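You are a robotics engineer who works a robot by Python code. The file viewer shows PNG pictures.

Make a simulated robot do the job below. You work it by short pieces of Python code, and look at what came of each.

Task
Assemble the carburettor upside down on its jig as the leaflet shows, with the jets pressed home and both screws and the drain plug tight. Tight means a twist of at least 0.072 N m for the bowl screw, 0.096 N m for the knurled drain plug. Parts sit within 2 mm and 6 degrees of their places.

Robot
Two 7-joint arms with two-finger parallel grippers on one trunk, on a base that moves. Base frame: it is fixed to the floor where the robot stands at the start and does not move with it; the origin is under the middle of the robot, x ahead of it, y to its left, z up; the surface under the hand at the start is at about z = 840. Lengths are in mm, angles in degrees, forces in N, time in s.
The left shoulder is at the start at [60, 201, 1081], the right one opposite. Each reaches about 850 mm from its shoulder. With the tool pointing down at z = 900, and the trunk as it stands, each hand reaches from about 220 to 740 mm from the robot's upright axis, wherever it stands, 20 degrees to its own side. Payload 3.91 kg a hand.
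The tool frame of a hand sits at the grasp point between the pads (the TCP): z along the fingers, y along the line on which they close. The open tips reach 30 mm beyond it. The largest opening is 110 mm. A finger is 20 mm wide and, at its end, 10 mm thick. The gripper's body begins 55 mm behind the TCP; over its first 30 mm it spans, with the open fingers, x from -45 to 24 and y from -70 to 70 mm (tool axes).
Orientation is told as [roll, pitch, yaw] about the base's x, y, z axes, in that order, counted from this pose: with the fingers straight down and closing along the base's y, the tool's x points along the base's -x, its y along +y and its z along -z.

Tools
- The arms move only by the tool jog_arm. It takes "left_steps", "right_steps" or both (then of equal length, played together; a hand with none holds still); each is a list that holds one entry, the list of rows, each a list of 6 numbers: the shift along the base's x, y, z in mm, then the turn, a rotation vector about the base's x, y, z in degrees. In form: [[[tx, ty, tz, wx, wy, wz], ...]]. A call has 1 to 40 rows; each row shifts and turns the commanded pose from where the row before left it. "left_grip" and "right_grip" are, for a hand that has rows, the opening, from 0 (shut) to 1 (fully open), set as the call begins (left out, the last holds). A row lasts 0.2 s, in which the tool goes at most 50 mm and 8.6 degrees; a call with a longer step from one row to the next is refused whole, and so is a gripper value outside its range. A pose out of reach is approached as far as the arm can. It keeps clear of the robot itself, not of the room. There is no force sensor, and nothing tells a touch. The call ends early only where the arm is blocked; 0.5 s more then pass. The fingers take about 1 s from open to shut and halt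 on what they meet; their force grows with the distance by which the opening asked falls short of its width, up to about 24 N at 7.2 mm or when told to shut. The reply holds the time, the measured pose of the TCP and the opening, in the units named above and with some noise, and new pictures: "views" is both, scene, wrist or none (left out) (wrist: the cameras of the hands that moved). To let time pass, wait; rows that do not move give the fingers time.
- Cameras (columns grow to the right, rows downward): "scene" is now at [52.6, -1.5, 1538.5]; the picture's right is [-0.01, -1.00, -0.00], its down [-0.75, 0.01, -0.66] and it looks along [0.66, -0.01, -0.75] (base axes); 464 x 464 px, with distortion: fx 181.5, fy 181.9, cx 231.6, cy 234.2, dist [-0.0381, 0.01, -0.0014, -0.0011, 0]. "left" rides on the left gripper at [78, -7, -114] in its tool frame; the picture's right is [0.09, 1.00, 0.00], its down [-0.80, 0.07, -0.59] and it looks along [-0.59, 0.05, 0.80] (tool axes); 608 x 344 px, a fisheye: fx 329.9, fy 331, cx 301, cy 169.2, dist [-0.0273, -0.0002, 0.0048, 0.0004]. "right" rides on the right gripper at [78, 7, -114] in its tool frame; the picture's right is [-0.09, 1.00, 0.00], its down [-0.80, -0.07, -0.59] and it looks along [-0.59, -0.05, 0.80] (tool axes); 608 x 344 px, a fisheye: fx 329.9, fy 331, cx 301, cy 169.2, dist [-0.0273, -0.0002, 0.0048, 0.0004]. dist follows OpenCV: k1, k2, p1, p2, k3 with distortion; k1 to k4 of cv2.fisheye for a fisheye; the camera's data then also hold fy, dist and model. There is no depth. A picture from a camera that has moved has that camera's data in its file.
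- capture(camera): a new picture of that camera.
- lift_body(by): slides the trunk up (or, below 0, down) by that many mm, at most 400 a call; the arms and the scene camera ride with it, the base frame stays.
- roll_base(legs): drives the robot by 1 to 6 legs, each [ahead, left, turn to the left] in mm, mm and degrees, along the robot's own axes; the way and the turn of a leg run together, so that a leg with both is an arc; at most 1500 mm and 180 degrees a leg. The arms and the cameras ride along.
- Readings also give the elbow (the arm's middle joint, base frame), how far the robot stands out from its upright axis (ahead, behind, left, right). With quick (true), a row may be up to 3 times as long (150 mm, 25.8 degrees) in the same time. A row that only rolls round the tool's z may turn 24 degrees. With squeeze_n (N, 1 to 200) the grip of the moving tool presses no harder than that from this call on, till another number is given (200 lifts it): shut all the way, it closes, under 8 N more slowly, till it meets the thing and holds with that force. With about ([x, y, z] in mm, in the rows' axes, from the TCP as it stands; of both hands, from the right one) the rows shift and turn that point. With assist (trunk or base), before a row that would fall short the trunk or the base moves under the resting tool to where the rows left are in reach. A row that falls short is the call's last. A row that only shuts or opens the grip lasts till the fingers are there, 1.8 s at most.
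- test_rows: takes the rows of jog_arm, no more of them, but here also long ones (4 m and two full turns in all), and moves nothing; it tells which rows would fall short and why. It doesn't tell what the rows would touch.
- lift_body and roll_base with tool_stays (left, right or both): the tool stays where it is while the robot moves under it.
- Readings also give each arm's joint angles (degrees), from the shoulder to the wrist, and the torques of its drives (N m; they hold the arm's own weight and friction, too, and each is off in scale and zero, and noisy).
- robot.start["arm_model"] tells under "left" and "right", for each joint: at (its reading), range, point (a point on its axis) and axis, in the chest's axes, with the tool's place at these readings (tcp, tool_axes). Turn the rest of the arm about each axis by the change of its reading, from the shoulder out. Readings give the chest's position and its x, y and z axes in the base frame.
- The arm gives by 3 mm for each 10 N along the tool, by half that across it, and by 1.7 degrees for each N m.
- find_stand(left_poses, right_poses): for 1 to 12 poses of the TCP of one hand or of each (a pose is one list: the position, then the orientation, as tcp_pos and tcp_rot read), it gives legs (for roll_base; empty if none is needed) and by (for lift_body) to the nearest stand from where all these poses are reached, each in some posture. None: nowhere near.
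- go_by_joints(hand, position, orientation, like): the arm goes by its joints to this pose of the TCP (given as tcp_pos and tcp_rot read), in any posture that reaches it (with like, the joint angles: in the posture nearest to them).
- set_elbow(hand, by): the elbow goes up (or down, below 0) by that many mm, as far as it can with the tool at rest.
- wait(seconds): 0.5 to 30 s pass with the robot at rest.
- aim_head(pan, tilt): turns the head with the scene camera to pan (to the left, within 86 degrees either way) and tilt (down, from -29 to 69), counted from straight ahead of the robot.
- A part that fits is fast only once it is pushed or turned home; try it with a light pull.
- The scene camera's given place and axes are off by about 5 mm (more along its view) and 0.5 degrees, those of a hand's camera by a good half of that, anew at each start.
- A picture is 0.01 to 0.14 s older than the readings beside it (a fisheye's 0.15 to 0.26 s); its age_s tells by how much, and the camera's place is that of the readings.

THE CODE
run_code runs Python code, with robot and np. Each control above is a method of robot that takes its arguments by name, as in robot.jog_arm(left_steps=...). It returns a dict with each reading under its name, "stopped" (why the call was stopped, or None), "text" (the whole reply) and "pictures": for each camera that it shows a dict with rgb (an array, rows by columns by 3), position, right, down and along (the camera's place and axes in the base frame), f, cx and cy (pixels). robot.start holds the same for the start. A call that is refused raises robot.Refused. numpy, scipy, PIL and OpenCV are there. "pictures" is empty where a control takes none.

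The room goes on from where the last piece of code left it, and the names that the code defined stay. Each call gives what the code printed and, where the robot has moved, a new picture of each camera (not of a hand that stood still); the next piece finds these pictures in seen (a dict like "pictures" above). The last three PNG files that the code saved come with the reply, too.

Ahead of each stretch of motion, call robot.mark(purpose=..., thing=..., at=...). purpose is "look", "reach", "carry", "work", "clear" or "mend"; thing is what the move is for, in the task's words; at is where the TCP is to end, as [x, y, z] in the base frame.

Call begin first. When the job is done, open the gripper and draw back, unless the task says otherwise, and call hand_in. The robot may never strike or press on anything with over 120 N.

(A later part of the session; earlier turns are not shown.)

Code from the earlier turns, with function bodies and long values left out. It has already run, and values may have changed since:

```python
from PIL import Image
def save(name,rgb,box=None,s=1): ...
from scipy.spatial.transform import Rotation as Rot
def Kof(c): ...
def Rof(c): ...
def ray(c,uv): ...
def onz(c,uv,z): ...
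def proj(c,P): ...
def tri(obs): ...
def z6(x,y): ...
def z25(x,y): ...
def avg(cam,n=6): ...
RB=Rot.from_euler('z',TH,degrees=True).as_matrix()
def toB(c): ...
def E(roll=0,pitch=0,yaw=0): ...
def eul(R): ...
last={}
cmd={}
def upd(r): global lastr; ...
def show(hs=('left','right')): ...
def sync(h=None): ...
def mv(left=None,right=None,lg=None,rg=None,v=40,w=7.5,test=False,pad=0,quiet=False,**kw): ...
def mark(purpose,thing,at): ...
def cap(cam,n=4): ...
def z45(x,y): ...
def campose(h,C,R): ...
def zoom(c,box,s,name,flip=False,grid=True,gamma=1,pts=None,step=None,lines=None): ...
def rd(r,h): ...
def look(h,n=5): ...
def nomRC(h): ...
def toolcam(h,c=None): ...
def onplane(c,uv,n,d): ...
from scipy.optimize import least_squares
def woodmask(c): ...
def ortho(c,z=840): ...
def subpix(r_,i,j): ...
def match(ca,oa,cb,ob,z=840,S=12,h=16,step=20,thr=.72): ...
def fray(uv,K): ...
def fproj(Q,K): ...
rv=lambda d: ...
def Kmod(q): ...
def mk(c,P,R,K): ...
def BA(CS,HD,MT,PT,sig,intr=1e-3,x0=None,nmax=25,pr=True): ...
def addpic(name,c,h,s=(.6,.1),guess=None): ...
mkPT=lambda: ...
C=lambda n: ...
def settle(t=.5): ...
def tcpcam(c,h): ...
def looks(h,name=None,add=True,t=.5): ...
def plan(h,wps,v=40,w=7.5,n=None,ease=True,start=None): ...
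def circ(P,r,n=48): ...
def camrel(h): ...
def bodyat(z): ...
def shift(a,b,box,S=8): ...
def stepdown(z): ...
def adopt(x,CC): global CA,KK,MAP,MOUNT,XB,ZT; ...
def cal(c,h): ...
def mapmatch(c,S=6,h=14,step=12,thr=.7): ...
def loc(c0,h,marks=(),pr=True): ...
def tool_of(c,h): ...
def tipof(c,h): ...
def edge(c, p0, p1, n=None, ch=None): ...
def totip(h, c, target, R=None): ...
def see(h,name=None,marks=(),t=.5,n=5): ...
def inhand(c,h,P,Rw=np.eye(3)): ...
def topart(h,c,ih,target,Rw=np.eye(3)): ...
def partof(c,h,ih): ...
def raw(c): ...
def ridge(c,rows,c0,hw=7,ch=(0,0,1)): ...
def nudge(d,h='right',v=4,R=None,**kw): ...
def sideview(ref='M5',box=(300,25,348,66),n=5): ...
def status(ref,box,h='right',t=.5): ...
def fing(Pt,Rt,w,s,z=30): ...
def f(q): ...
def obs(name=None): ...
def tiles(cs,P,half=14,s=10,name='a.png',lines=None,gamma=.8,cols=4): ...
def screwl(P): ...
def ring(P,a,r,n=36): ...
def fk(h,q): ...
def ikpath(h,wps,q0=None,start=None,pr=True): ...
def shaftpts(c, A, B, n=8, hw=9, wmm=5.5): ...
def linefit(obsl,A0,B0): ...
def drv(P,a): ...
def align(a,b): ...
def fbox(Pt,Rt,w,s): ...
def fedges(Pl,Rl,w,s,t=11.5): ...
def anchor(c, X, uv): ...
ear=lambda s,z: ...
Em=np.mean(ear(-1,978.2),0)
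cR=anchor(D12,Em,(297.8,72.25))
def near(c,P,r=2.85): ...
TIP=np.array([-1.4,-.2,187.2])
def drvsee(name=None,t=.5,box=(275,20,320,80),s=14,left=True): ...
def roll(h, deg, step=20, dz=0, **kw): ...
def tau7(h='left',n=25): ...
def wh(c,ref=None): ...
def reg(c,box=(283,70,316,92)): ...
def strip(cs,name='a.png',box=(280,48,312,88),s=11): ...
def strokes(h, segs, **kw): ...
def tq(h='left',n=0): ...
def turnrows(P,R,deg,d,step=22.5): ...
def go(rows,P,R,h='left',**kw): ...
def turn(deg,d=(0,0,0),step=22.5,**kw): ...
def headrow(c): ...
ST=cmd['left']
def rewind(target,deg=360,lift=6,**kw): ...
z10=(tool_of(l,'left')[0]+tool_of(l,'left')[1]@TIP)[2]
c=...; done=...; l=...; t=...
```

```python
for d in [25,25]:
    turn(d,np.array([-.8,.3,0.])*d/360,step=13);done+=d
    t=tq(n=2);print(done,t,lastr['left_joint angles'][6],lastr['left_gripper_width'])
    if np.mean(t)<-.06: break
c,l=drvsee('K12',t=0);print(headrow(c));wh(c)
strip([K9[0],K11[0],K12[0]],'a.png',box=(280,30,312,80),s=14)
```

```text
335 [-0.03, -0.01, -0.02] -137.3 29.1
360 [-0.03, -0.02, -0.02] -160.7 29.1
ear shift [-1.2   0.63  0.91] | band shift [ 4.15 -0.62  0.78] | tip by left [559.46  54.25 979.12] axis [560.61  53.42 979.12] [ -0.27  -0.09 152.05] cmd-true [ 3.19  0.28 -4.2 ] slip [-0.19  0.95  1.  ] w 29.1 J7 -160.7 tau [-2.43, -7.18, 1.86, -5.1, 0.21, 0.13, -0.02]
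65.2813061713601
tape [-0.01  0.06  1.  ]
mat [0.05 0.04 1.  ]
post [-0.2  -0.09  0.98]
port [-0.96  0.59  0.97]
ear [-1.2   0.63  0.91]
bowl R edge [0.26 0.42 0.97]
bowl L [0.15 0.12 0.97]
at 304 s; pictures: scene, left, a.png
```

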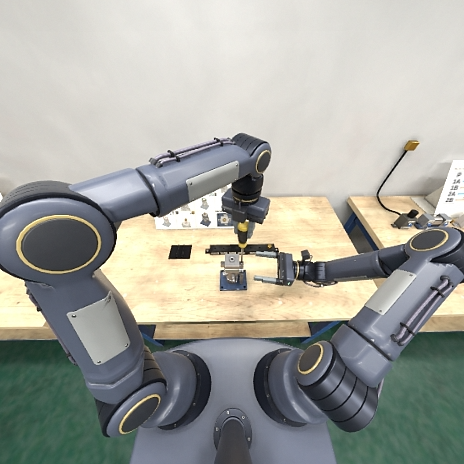

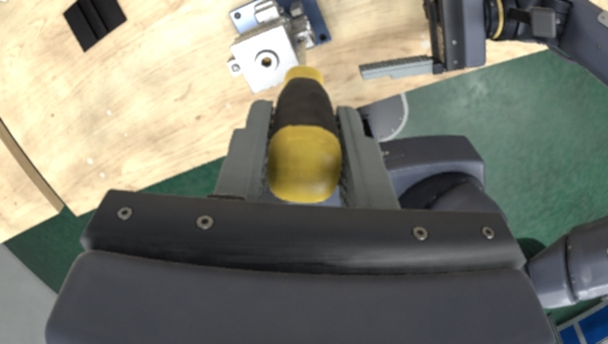

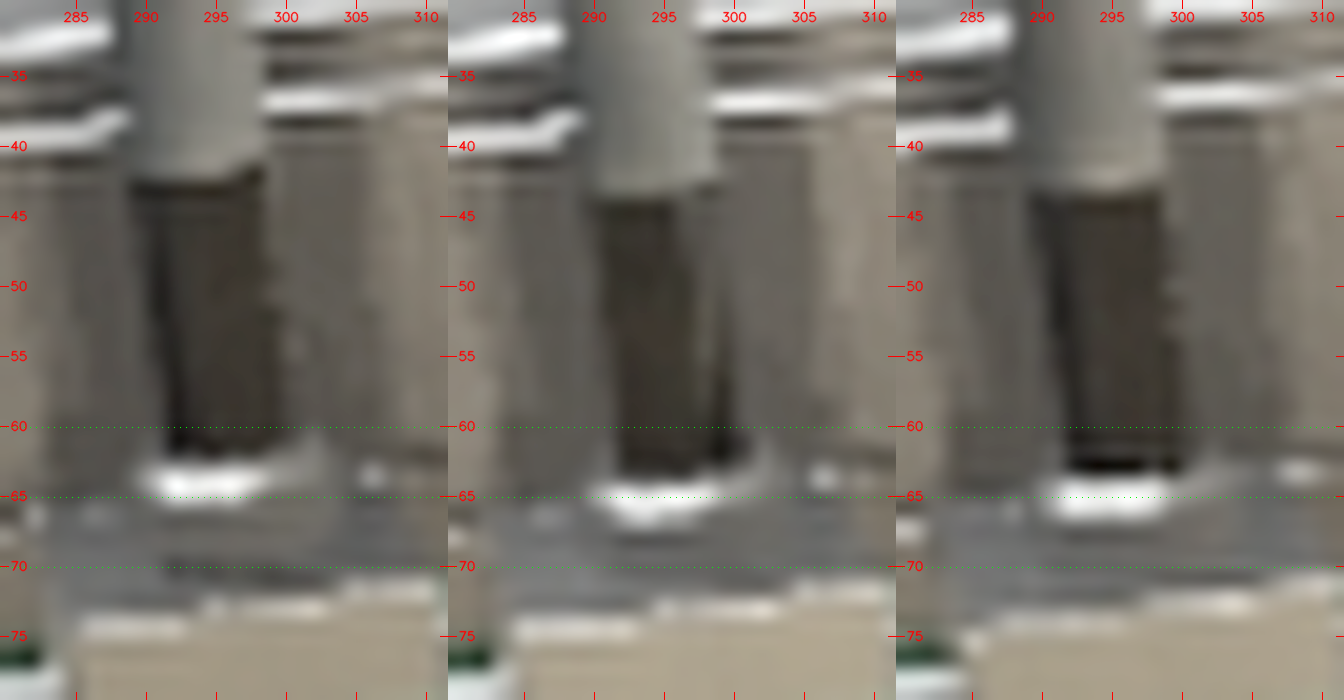

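```python
rewind(ST[0]+[-.6,0,-2.4])
c,l=drvsee('K13');print(headrow(c))
z10=(tool_of(l,'left')[0]+tool_of(l,'left')[1]@TIP)[2]
if z10<979.7:
    done=0
    for d in [20]*7:
        turn(d,np.array([-.8,.3,0.])*d/360,step=10);done+=d
        t=tq(n=1);print(done,t,lastr['left_joint angles'][6],lastr['left_gripper_width'])
        if np.mean(t)<-.055: break
    c,l=drvsee('K14',t=0);print(headrow(c));wh(c)
    strip([K12[0],K13[0],K14[0]],'a.png',box=(280,30,312,80),s=14)
```

```text
ear shift [-0.96  0.78  0.92] | band shift [ 3.95 -0.92  0.75] | tip by left [559.25  53.74 979.01] axis [560.39  52.9  979.01] [  0.12  -0.16 151.75] cmd-true [ 3.13 -0.5  -5.  ] slip [-0.12  0.93  1.  ] w 29.1 J7 160.3 tau [-1.09, -6.6, -3.42, -2.95, -0.36, 0.08, -0.01]
65.14577820543661
20 [-0.04, 0.0] 142.8 29.1
40 [-0.05, -0.02] 125.8 29.1
60 [-0.03, -0.03] 109.3 29.1
80 [0.01, -0.02] 92.5 29.1
100 [-0.04, -0.02] 75.1 29.1
120 [-0.04, -0.04] 57.8 29.6
140 [-0.02, -0.04] 39.9 29.6
ear shift [-0.94  0.35  0.93] | band shift [ 2.73 -0.5   0.78] | tip by left [561.5   55.4  977.97] axis [560.09  55.31 977.95] [-0.02 -0.74 11.92] cmd-true [ 3.84 -1.56 -3.92] slip [-0.02  0.92  0.99] w 29.6 J7 39.9 tau [-1.15, -5.38, -1.13, -4.11, 0.0, 0.32, -0.04]
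65.39259319418501
tape [-0.03 -0.02  1.  ]
mat [-0.29 -0.12  1.  ]
post [-0.9  -0.16  0.98]
port [-1.64  0.12  0.98]
ear [-0.94  0.35  0.93]
bowl R edge [0.23 0.16 0.99]
bowl L [-0.09 -0.05  0.98]
at 319 s; pictures: scene, left, a.png
```

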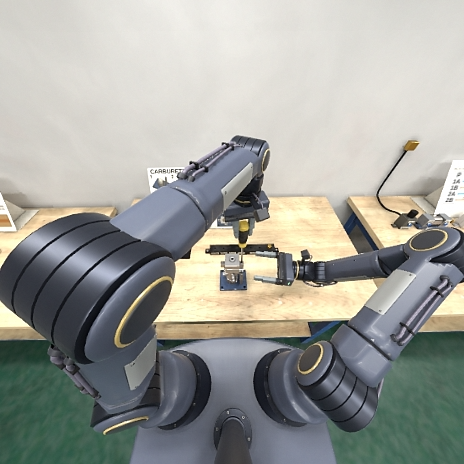

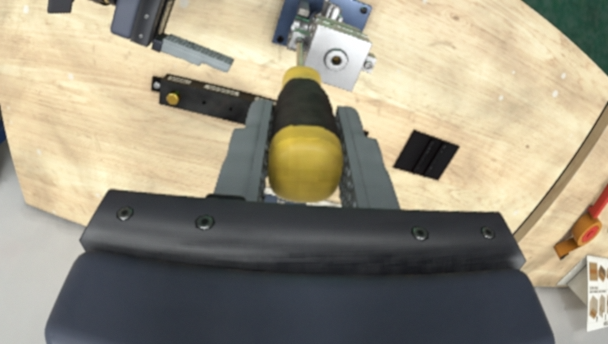

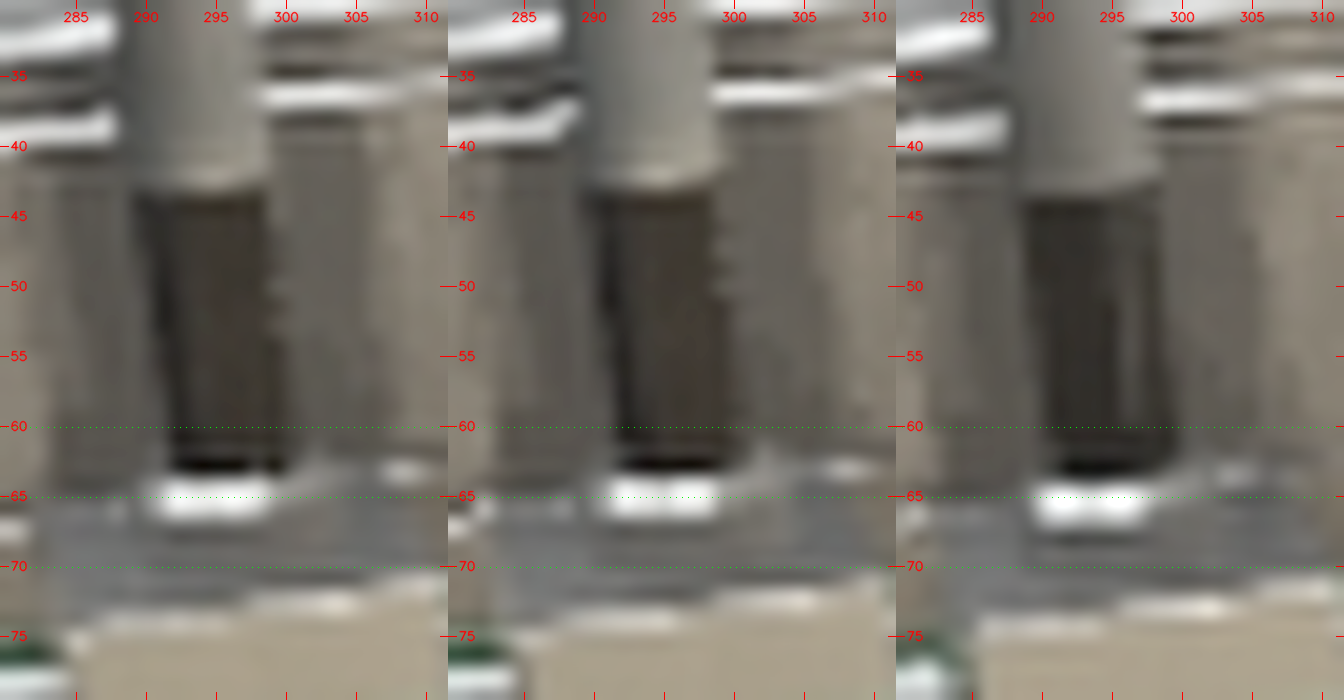

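```python
Image.fromarray(np.hstack([zoom(k[1],(255,30,355,210),4.5,None,gamma=.8) for k in (K3,K13,K14)])).save('a.png')
Image.fromarray(np.hstack([zoom(k[0],(240,0,360,215),4,None) for k in (K2,K13,K14)])).save('b.png')
for n,b in [('postL',(276,170,292,205)),('postR',(326,170,346,205)),('port',(290,132,324,166)),('bolt',(252,164,270,180))]:
    print(n,shift(cR,K13[0],b),shift(cR,K14[0],b))
print(tq(n=4))
```

```text
postL [-0.18 -1.83  1.  ] [-1.36 -3.72  0.99]
postR [ 0.15 -0.42  0.99] [-0.73 -0.03  0.98]
port [-0.88  0.61  0.98] [-1.66  0.11  0.98]
bolt [ 0.29 -0.35  0.96] [-0.36 -0.29  0.96]
[-0.04, -0.03, -0.01, -0.01, -0.01]
at 321 s; pictures: scene, a.png, b.png
```

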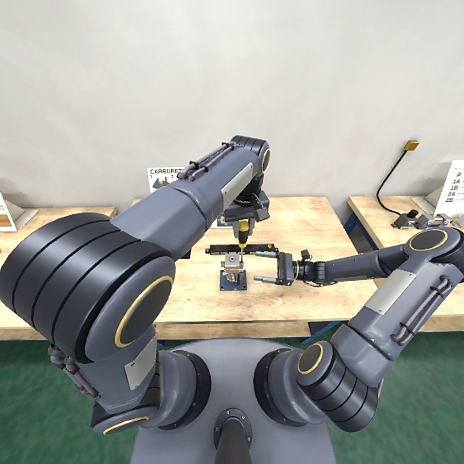

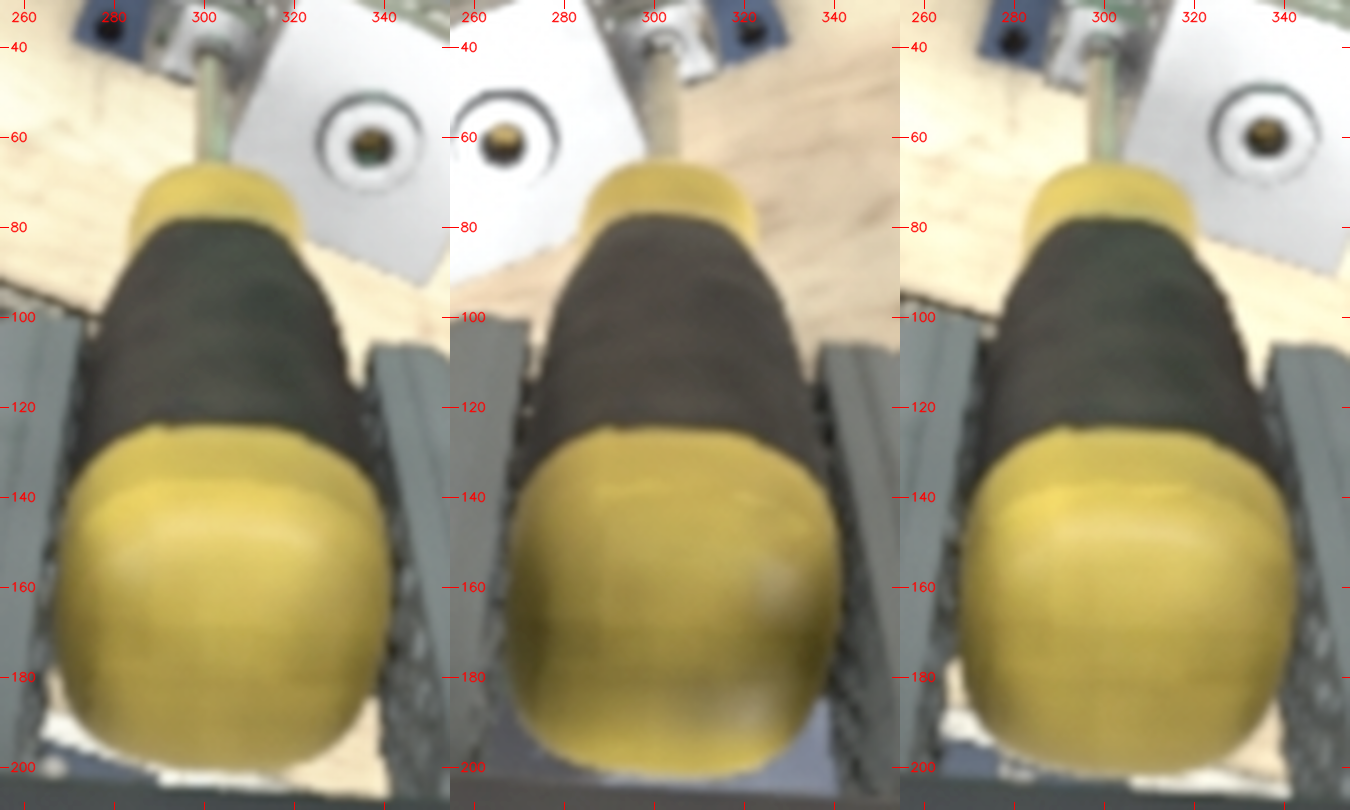

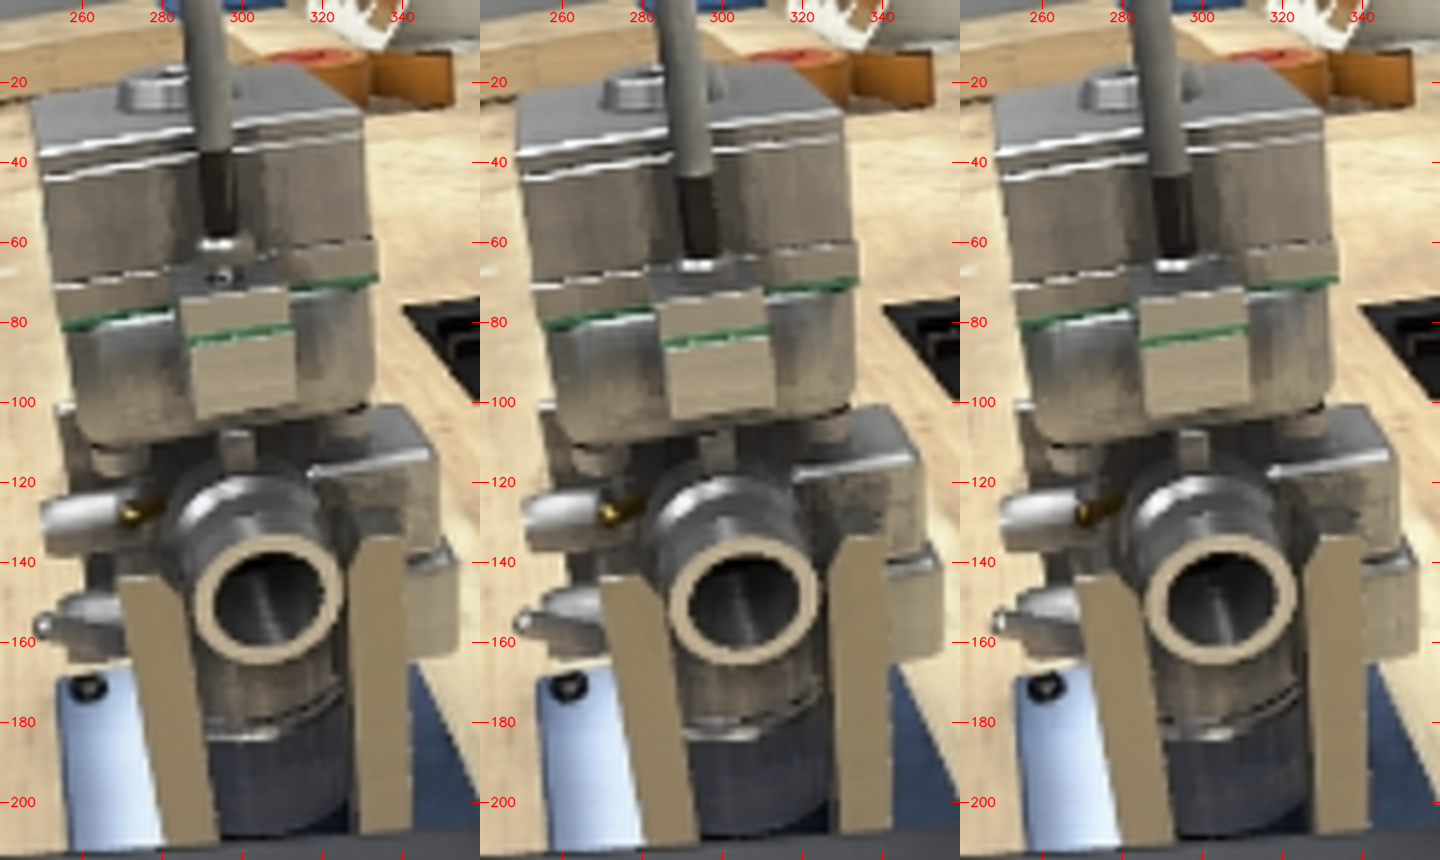

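```python
first=True
for d in [20]*5:
    turn(d,np.array([-.7,-1.5,.2]) if first else [0,0,0],step=8);done+=d;first=False
    t=tq(n=1);print(done,t,lastr['left_joint angles'][6],lastr['left_gripper_width'],np.degrees(Rot.from_matrix(last['left'][1]@cmd['left'][1].T).as_rotvec()))
    if np.mean(t)<-.055: break
c,l=drvsee('K15',t=0);print(headrow(c))
strip([K13[0],K14[0],K15[0]],'a.png',box=(280,30,312,80),s=14)
```

```text
160 [-0.03, -0.02] 22.9 29.6 [-0.08 -0.59  0.1 ]
180 [-0.07, -0.03] 4.3 29.6 [-0.23 -0.44  0.1 ]
200 [0.01, -0.05] -13.5 29.6 [-0.1  -0.49  0.  ]
220 [-0.09, -0.05] -31.3 29.6 [-0.18 -0.61  0.  ]
ear shift [-0.8   1.29  0.92] | band shift [ 2.92 -0.99  0.8 ] | tip by left [560.68  52.84 977.39] axis [560.34  54.22 977.39] [  0.3   -0.22 -68.04] cmd-true [ 2.68 -1.4  -3.17] slip [-0.03  0.15  1.  ] w 29.6 J7 -31.3 tau [-2.03, -5.86, 0.29, -4.55, 0.25, 0.14, -0.05]
65.4894211238998
at 332 s; pictures: scene, left, a.png
```

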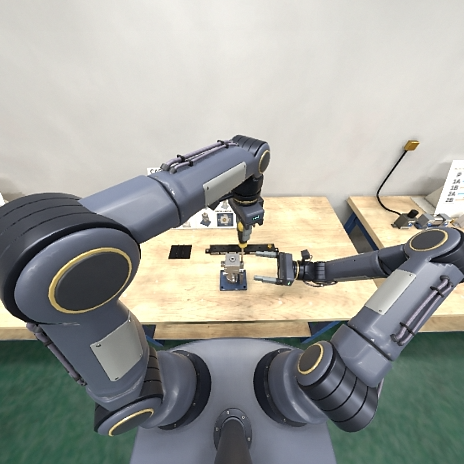

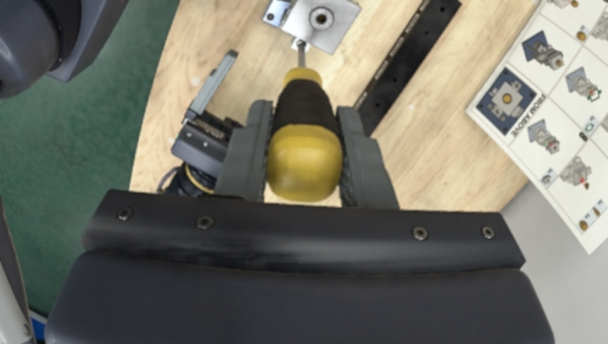

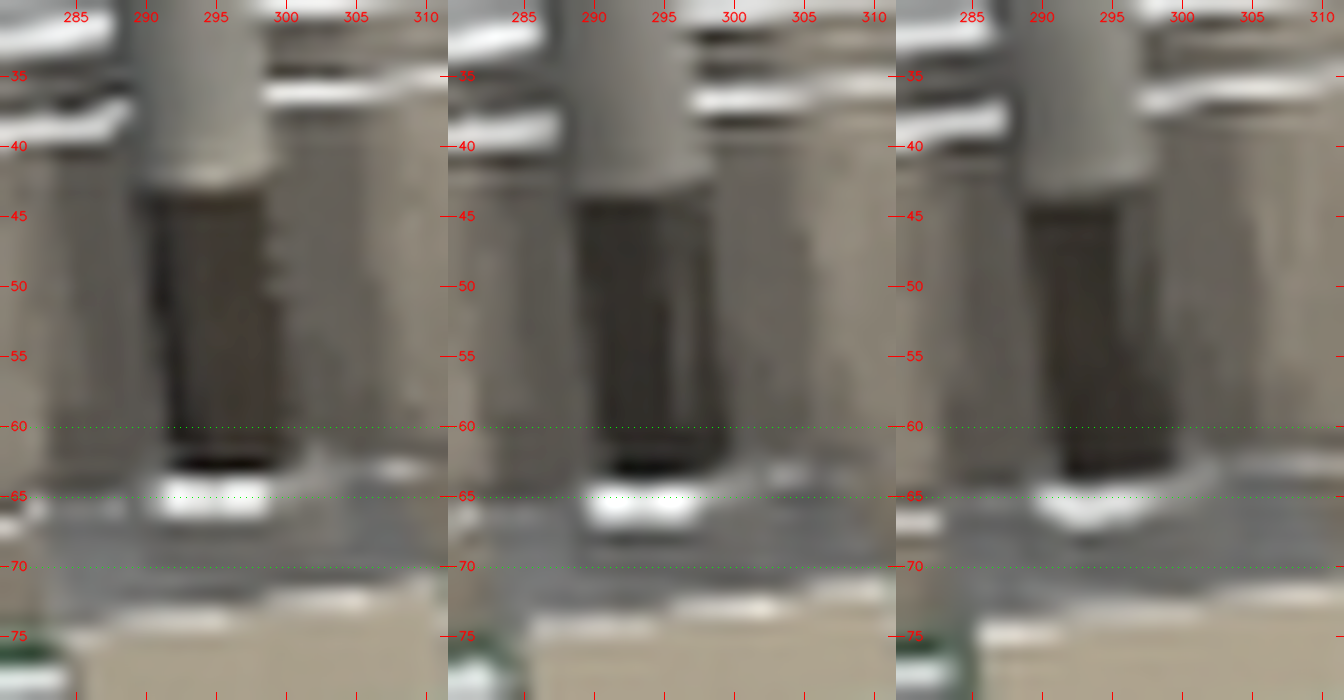

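```python
print(tq(n=3))
for d in [15]*4:
    turn(d,[0,0,0],step=7.5);done+=d
    t=tq(n=2);print(done,t,np.mean(t).round(3),lastr['left_joint angles'][6],lastr['left_gripper_width'])
    if np.mean(t)<-.125 or lastr['left_gripper_width']>30.5: break
c,l=drvsee('K16',t=0);print(headrow(c))
strip([K14[0],K15[0],K16[0]],'a.png',box=(280,30,312,105),s=12)
Image.fromarray(np.hstack([zoom(k[1],(255,30,355,210),4.5,None,gamma=.8) for k in (K15,K16)])).save('b.png')
```

```text
[-0.05, -0.01, -0.03, -0.03]
235 [-0.08, -0.02, -0.05] -0.05 -44.9 29.6
250 [-0.04, -0.05, -0.04] -0.043 -58.5 29.6
265 [-0.08, -0.06, -0.07] -0.07 -72.8 29.6
280 [-0.13, -0.09, -0.06] -0.093 -86.1 29.6
ear shift [-0.55  2.24  0.85] | band shift [ 2.63 -1.31  0.76] | tip by left [559.37  52.46 976.62] axis [560.39  53.44 976.63] [   0.31    0.25 -127.82] cmd-true [ 3.97 -0.67 -2.41] slip [-0.56  0.3   0.99] w 29.6 J7 -86.1 tau [-2.43, -6.54, 1.27, -4.6, 0.48, 0.37, -0.06]
65.48602536292341
at 345 s; pictures: scene, left, a.png, b.png
```

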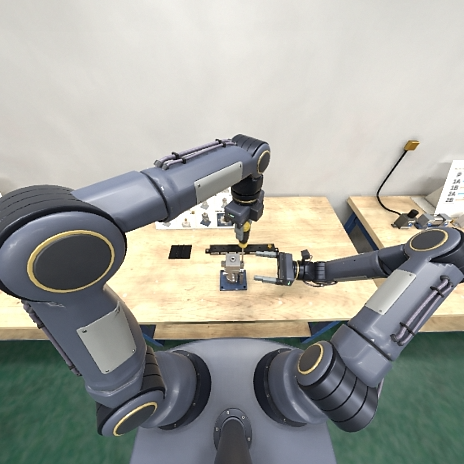

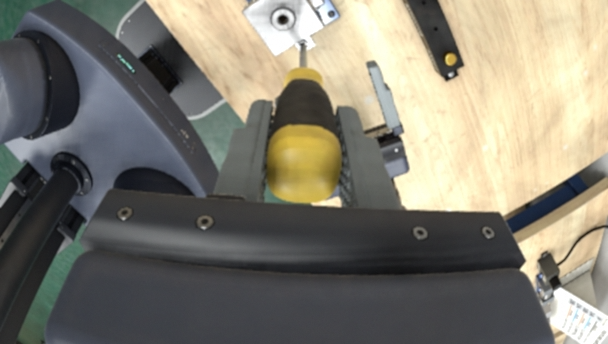

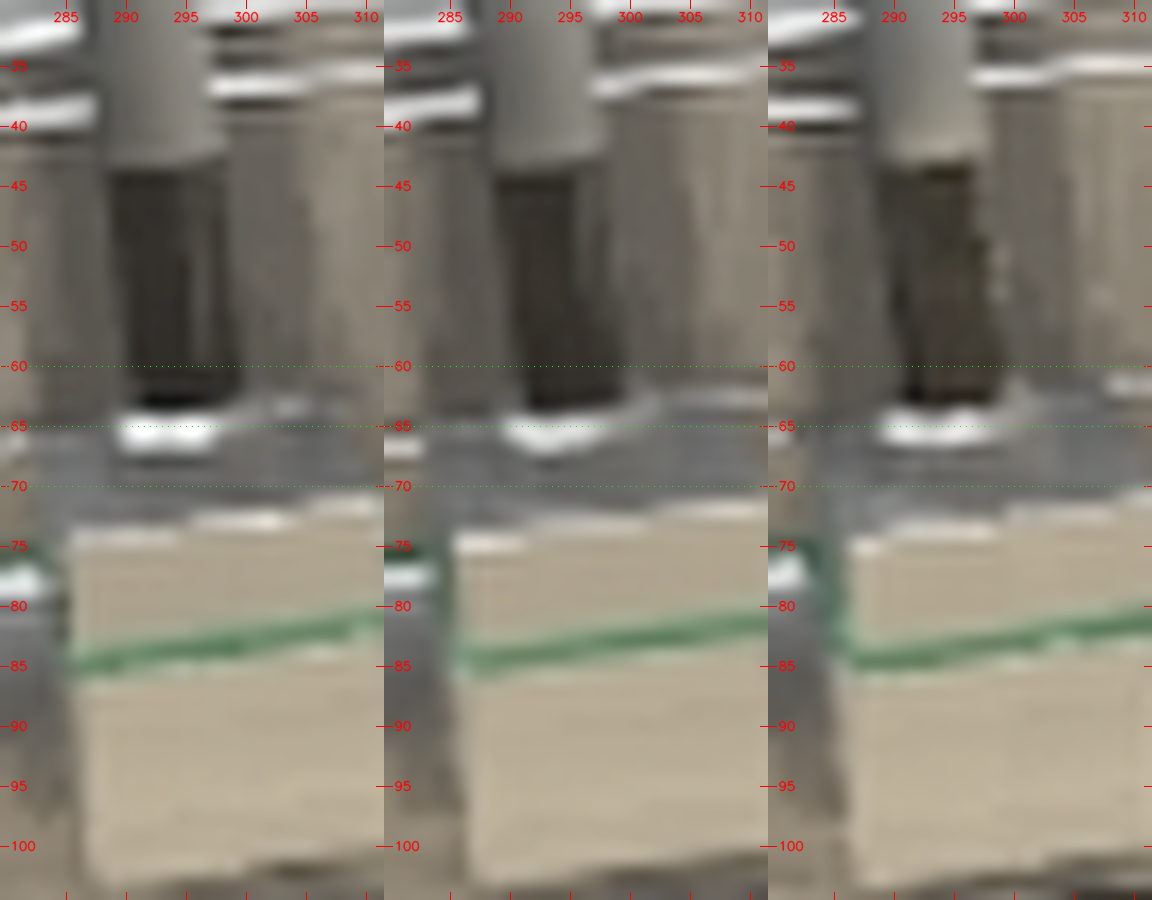

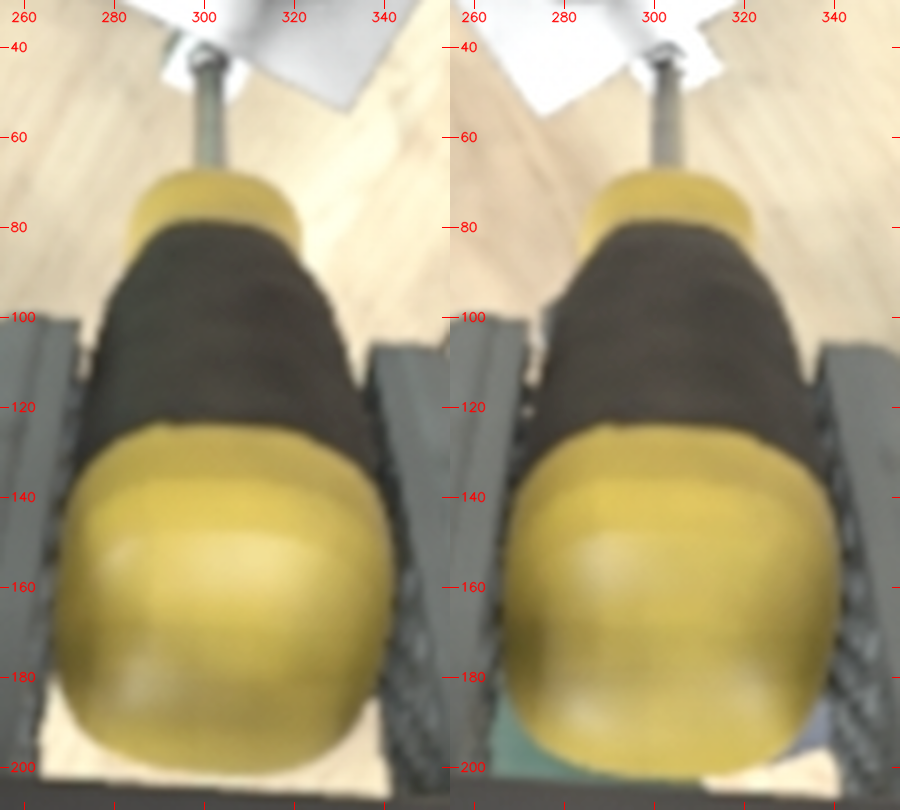

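```python
for d in [15]*4:
    turn(d,[0,0,0],step=7.5);done+=d
    t=tq(n=2);print(done,t,np.mean(t).round(3),lastr['left_joint angles'][6],lastr['left_gripper_width'])
    if np.mean(t)<-.135 or lastr['left_gripper_width']>30.5: break
c,l=drvsee('K17',t=0);print(headrow(c))
Image.fromarray(np.hstack([zoom(k[0],(240,0,360,215),4,None) for k in (K2,K17)])).save('a.png')
Image.fromarray(np.hstack([zoom(k[1],(255,30,355,210),4.5,None,gamma=.8) for k in (K16,K17)])).save('b.png')
```

```text
295 [-0.13, -0.06, -0.05] -0.08 -100.1 29.5
310 [-0.14, -0.06, -0.03] -0.077 -114.4 29.1
325 [-0.11, -0.05, -0.05] -0.07 -128.0 29.0
340 [-0.11, -0.07, -0.05] -0.077 -141.8 29.1
ear shift [-0.56  1.02  0.88] | band shift [ 2.31 -0.71  0.74] | tip by left [557.28  52.6  976.95] axis [558.63  52.21 976.94] [ -0.12  -0.52 171.85] cmd-true [ 3.08 -0.09 -2.72] slip [ 0.  8. -1.] w 29.1 J7 -141.8 tau [-2.16, -6.29, 1.25, -4.41, -0.15, 0.01, -0.05]
65.43110599078341
at 353 s; pictures: scene, left, a.png, b.png
```

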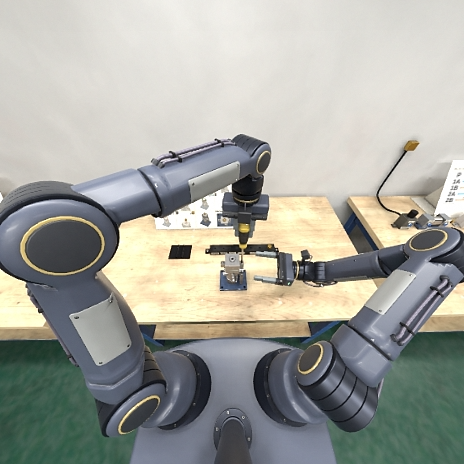

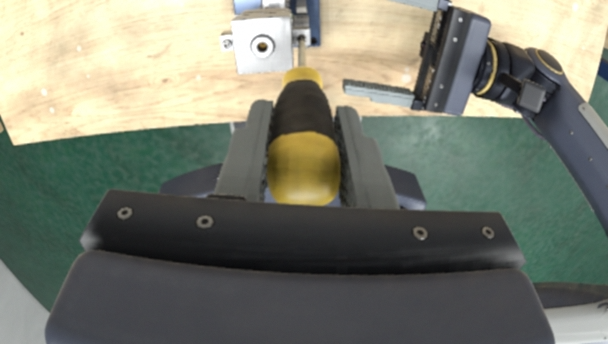

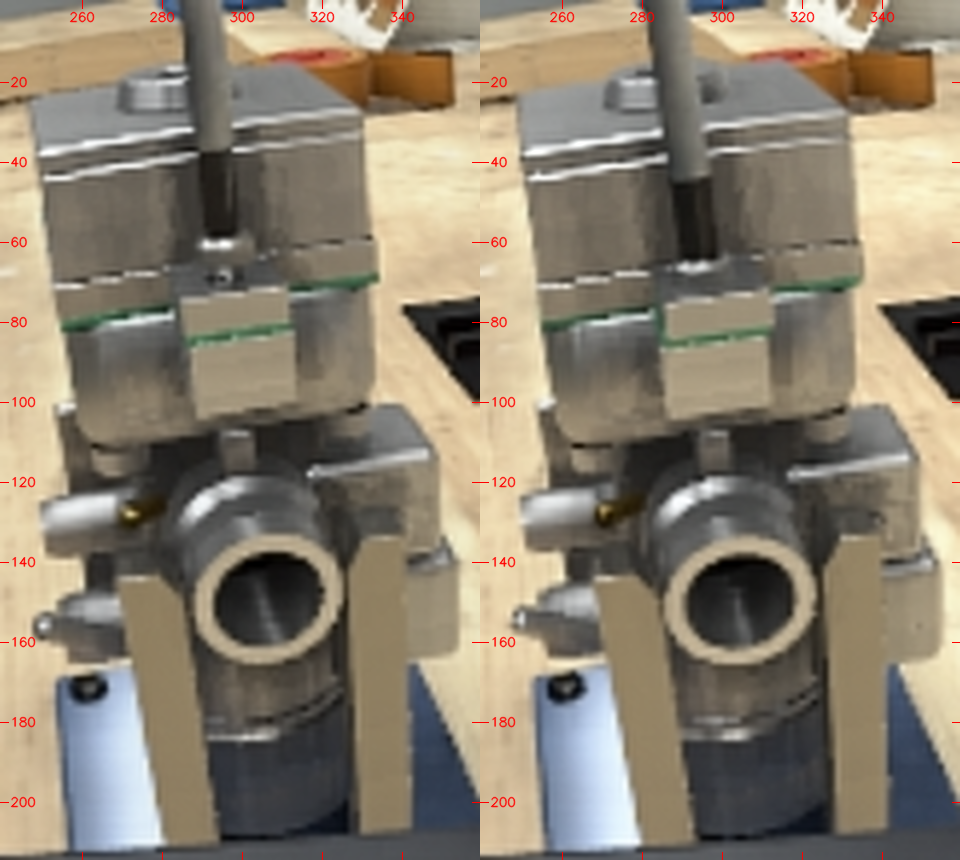

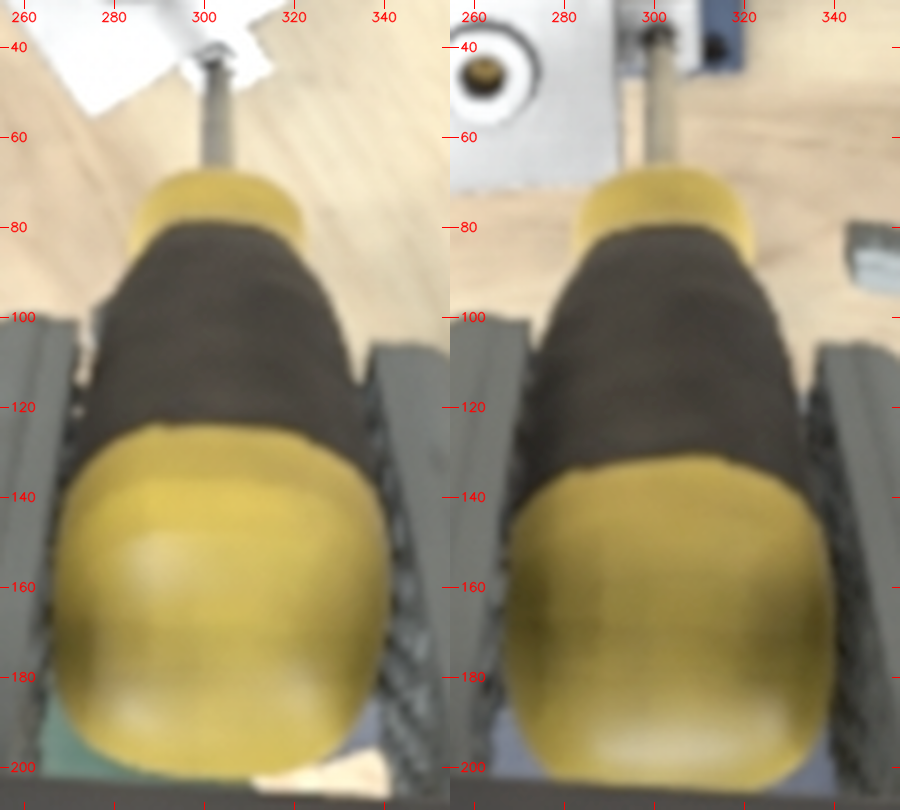

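```python
END1=cmd['left'];print(END1[0],eul(END1[1]),ST[0])
P,R=cmd['left'];z=R[:,2]
T2=ST[0]+[1.1-1.0,68.6,26]
mark('carry','screwdriver',T2)
def sweep(P,R,wps,deg,n):
    # translate through waypoints while rolling deg (positive clockwise) in n rows
    Ps=np.array([P]+wps);L=np.r_[0,np.cumsum(np.linalg.norm(np.diff(Ps,axis=0),axis=1))];s=np.linspace(0,L[-1],n+1)
    Q=np.array([np.interp(s,L,Ps[:,k]) for k in range(3)]).T;z=R[:,2]
    return [np.r_[RB@(Q[i+1]-Q[i]),RB@z*deg/n].tolist() for i in range(n)],Q[-1],rv(z*deg)@R
rows=[[0,0,3,0,0,0]]*2
r2,P2_,R2_=sweep(P+[0,0,6],R,[np.array([P[0],P[1],T2[2]+2]),T2+[0,0,2],T2],-343,18)
go(rows+r2,P2_,R2_,squeeze_n=18)
see('left','K18l');see('right','K18r',t=0)
zoom(K18r,(240,0,330,60),12,'a.png',gamma=.8)
zoom(K18l,(275,15,335,85),14,'b.png',lines=[proj(K18l,circ([561.5,121.9,984.2],4.3))])
print(lastr['left_joint angles'],lastr['left_gripper_width'])
```

```text
[ 563.33   51.5  1161.41] [  0.   0. 172.] [ 564.74   52.49 1163.61]
refused: row 3 steps farther than a row can; nothing moved
loc left 846 d [ 0.2  -1.4  -0.92  0.14  0.05  0.08] sd [0.1  0.08 0.09 0.01 0.01 0.01] rms 0.2
left tip [ 562.06  120.59 1160.61] [ -0.11  -0.4  154.8 ] w 28.8
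loc right 112 d [ 0.57  1.81  1.47  0.12 -0.08 -0.01] sd [0.29 0.18 0.16 0.02 0.02 0.04] rms 0.21
right tip [556.85   3.33 967.68] [-150.13   89.8   109.85] w 89.9
[-82.7, 49.7, -86.4, 80.5, 29.7, 94.2, 156.5] 28.8
at 358 s; pictures: scene, left, a.png, b.png
```

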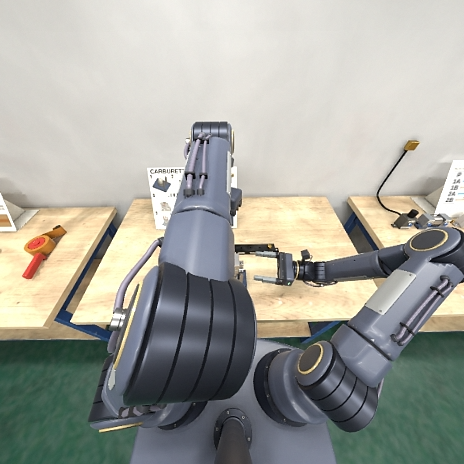

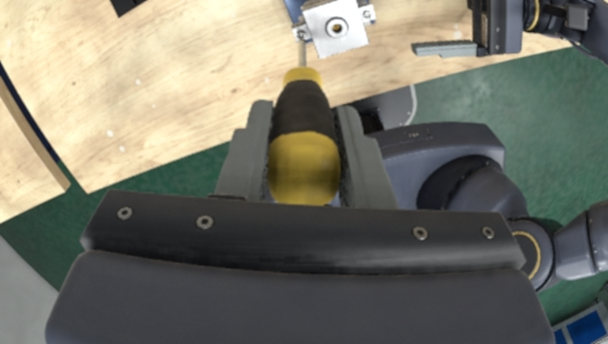

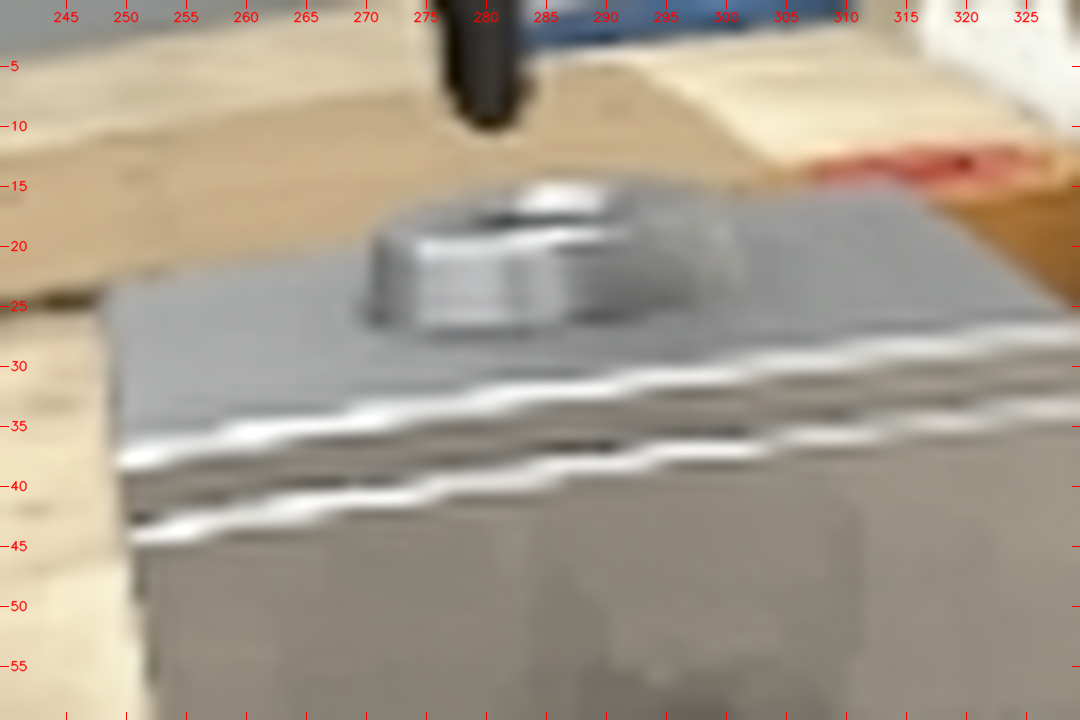

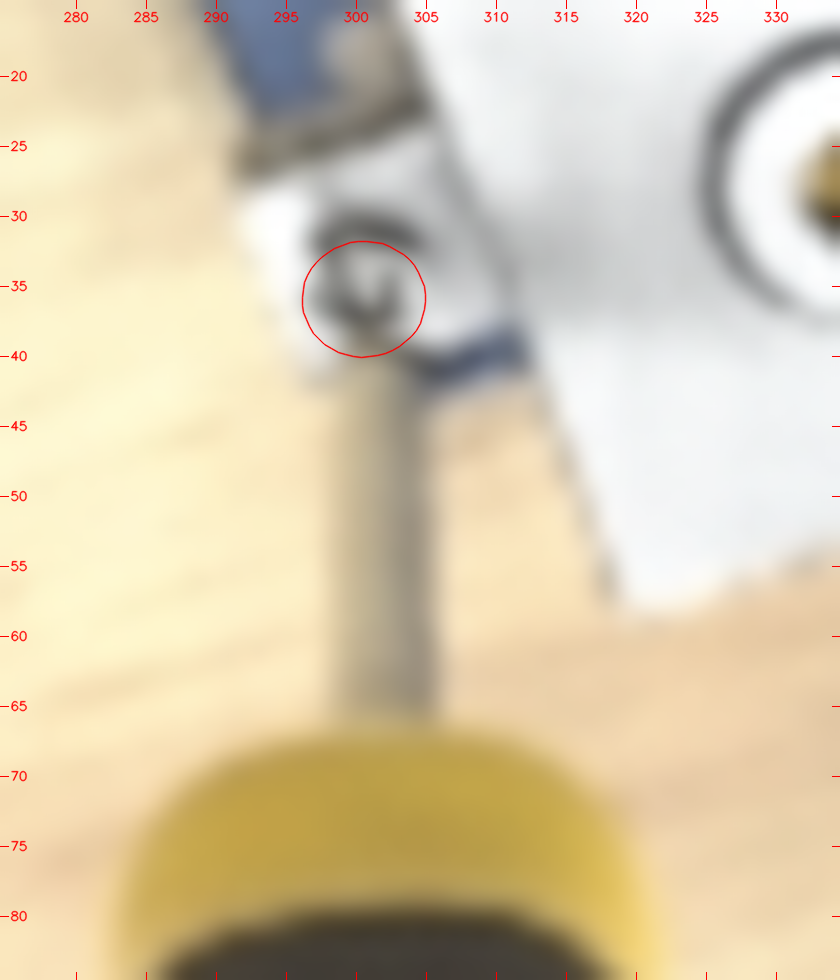

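```python
c=dict(cR);c['rgb']=K18r['rgb'];wh(c);print(headrow(c))
print('handle since K17',shift(K17[1],K18l,(275,122,335,145)),shift(K17[1],K18l,(283,60,322,90)),'collar since D11',shift(D11,K18l,(283,60,322,90)))
cR2=anchor(c,Em,np.array((297.8,72.25))+shift(cR,c,(283,70,316,92))[:2])
print('boss in right',proj(cR2,[561.2,87.5,1004.5]),'own loc',proj(K18r,[561.2,87.5,1004.5]))
Pl,Rl=tool_of(K18l,'left')
for cc in (cR2,K18r):
    s=least_squares(lambda P:np.r_[proj(cc,P)-[280.3,10.3],proj(K18l,near(K18l,P+[0,0,15.7]-Rl[:,0]*.7))-[301.5,38.7]],[562,120,1004.]);print(s.x,s.fun,Rl.T@(s.x-Pl))
Image.fromarray(np.hstack([zoom(k,(255,25,355,210),4.5,None,gamma=.8) for k in (D11,K8[1],K18l)])).save('a.png')
zoom(c,(240,0,360,215),4,'b.png')
```

```text
tape [-0.09 -0.05  1.  ]
mat [-0.34 -0.15  1.  ]
post [-1.2  -0.41  0.98]
port [-1.98  0.02  0.98]
ear [-0.99  0.01  0.91]
bowl R edge [ 0.71 -0.04  0.98]
bowl L [ 0.2  -0.18  0.94]
65.60317460317461
handle since K17 [-0.02 -0.12  1.  ] [ 0.08 -0.09  0.99] collar since D11 [0.08 0.93 0.95]
boss in right [284.13  17.43] own loc [282.79  17.26]
[ 563.55  119.78 1004.73] [1.5  0.23 0.37 1.74] [  2.77   0.4  185.86]
[ 564.06  119.71 1004.61] [1.   0.15 0.25 1.16] [  3.27   0.25 185.98]
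at 358 s; pictures: a.png, b.png
```

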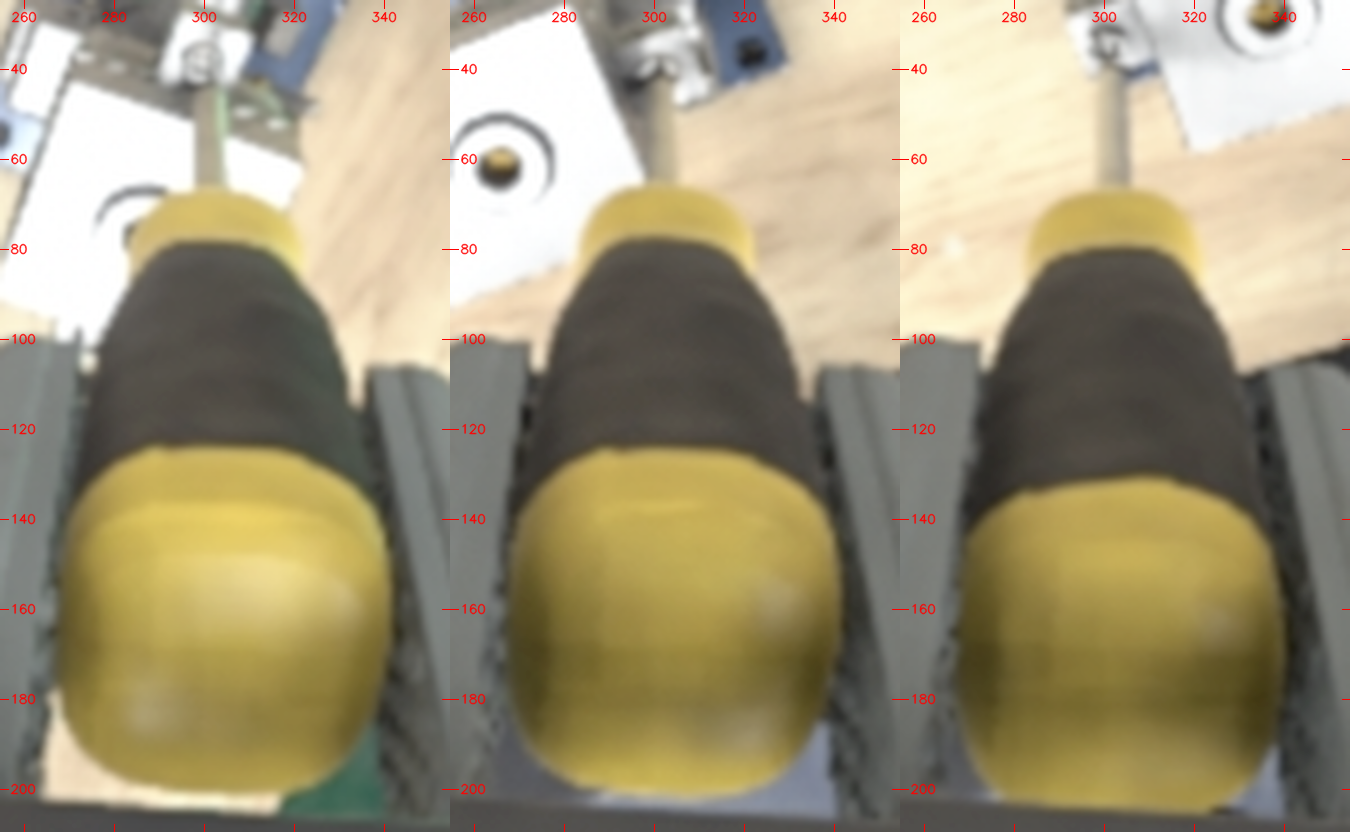

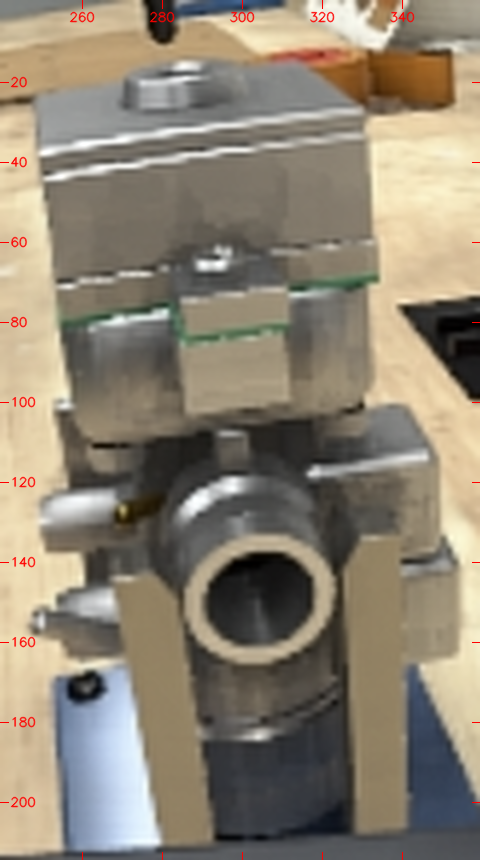

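```python
TIP=np.array([1.3,0,186.]);TOFF=np.array([1.3,0,0])
Pl,Rl=tool_of(K18l,'left');Tp=Pl+Rl@TIP;S2p=onz(K18l,(300.7,34.9),984.2);print(Tp,S2p,onplane(K18r,(280.3,10.3),[0,1,0],Tp[1]),proj(K18r,[561.2,87.5,1004.5]))
mark('work','second bowl screw',cmd['left'][0]+[0,0,-24])
d=S2p+[0,0,2.5]-Tp;print(d)
mv(left=[(cmd['left'][0]+d*[1,1,.3],None),(cmd['left'][0]+d,None)],v=6,quiet=True)
def drv2(name,t=.5):
    if t: settle(t)
    r_=look('right',5);c=dict(cR);c['rgb']=r_['rgb']
    l=loc(look('left',4),'left',pr=False);Pl,Rl=tool_of(l,'left');Tp=Pl+Rl@TIP
    print('bowl',shift(cR,c,(318,20,336,75)),shift(cR,c,(246,20,275,85)),'| tip by left',Tp,eul(Rl),'cmd-true',cmd['left'][0]-Pl,'slip',shift(K18l,l,(275,122,335,145)),shift(K18l,l,(283,60,322,90)),'w',l['w'],'J7',lastr['left_joint angles'][6],'tau',lastr['left_joint torques'])
    globals()[name]=(c,l)
    Image.fromarray(np.hstack([zoom(c,(262,0,302,36),14,None,gamma=.8),zoom(l,(284,22,320,58),14,None)])).save('a.png')
    return c,l
c,l=drv2('K19')
```

```text
[ 562.38  120.77 1004.61] [562.39 121.36 984.2 ] [ 563.42  120.77 1004.68] [282.79  17.26]
[  0.01   0.59 -17.91]
bowl [ 0.62 -0.07  0.98] [ 0.1  -0.2   0.94] | tip by left [561.57 122.65 986.97] [ -0.14  -0.39 154.72] cmd-true [ 3.51 -0.58 -1.27] slip [ 0.01 -0.01  1.  ] [0.08 0.09 1.  ] w 28.8 J7 155.6 tau [-2.17, -7.25, -5.3, -6.2, 0.0, 0.03, -0.01]
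at 360 s; pictures: scene, left, a.png
```

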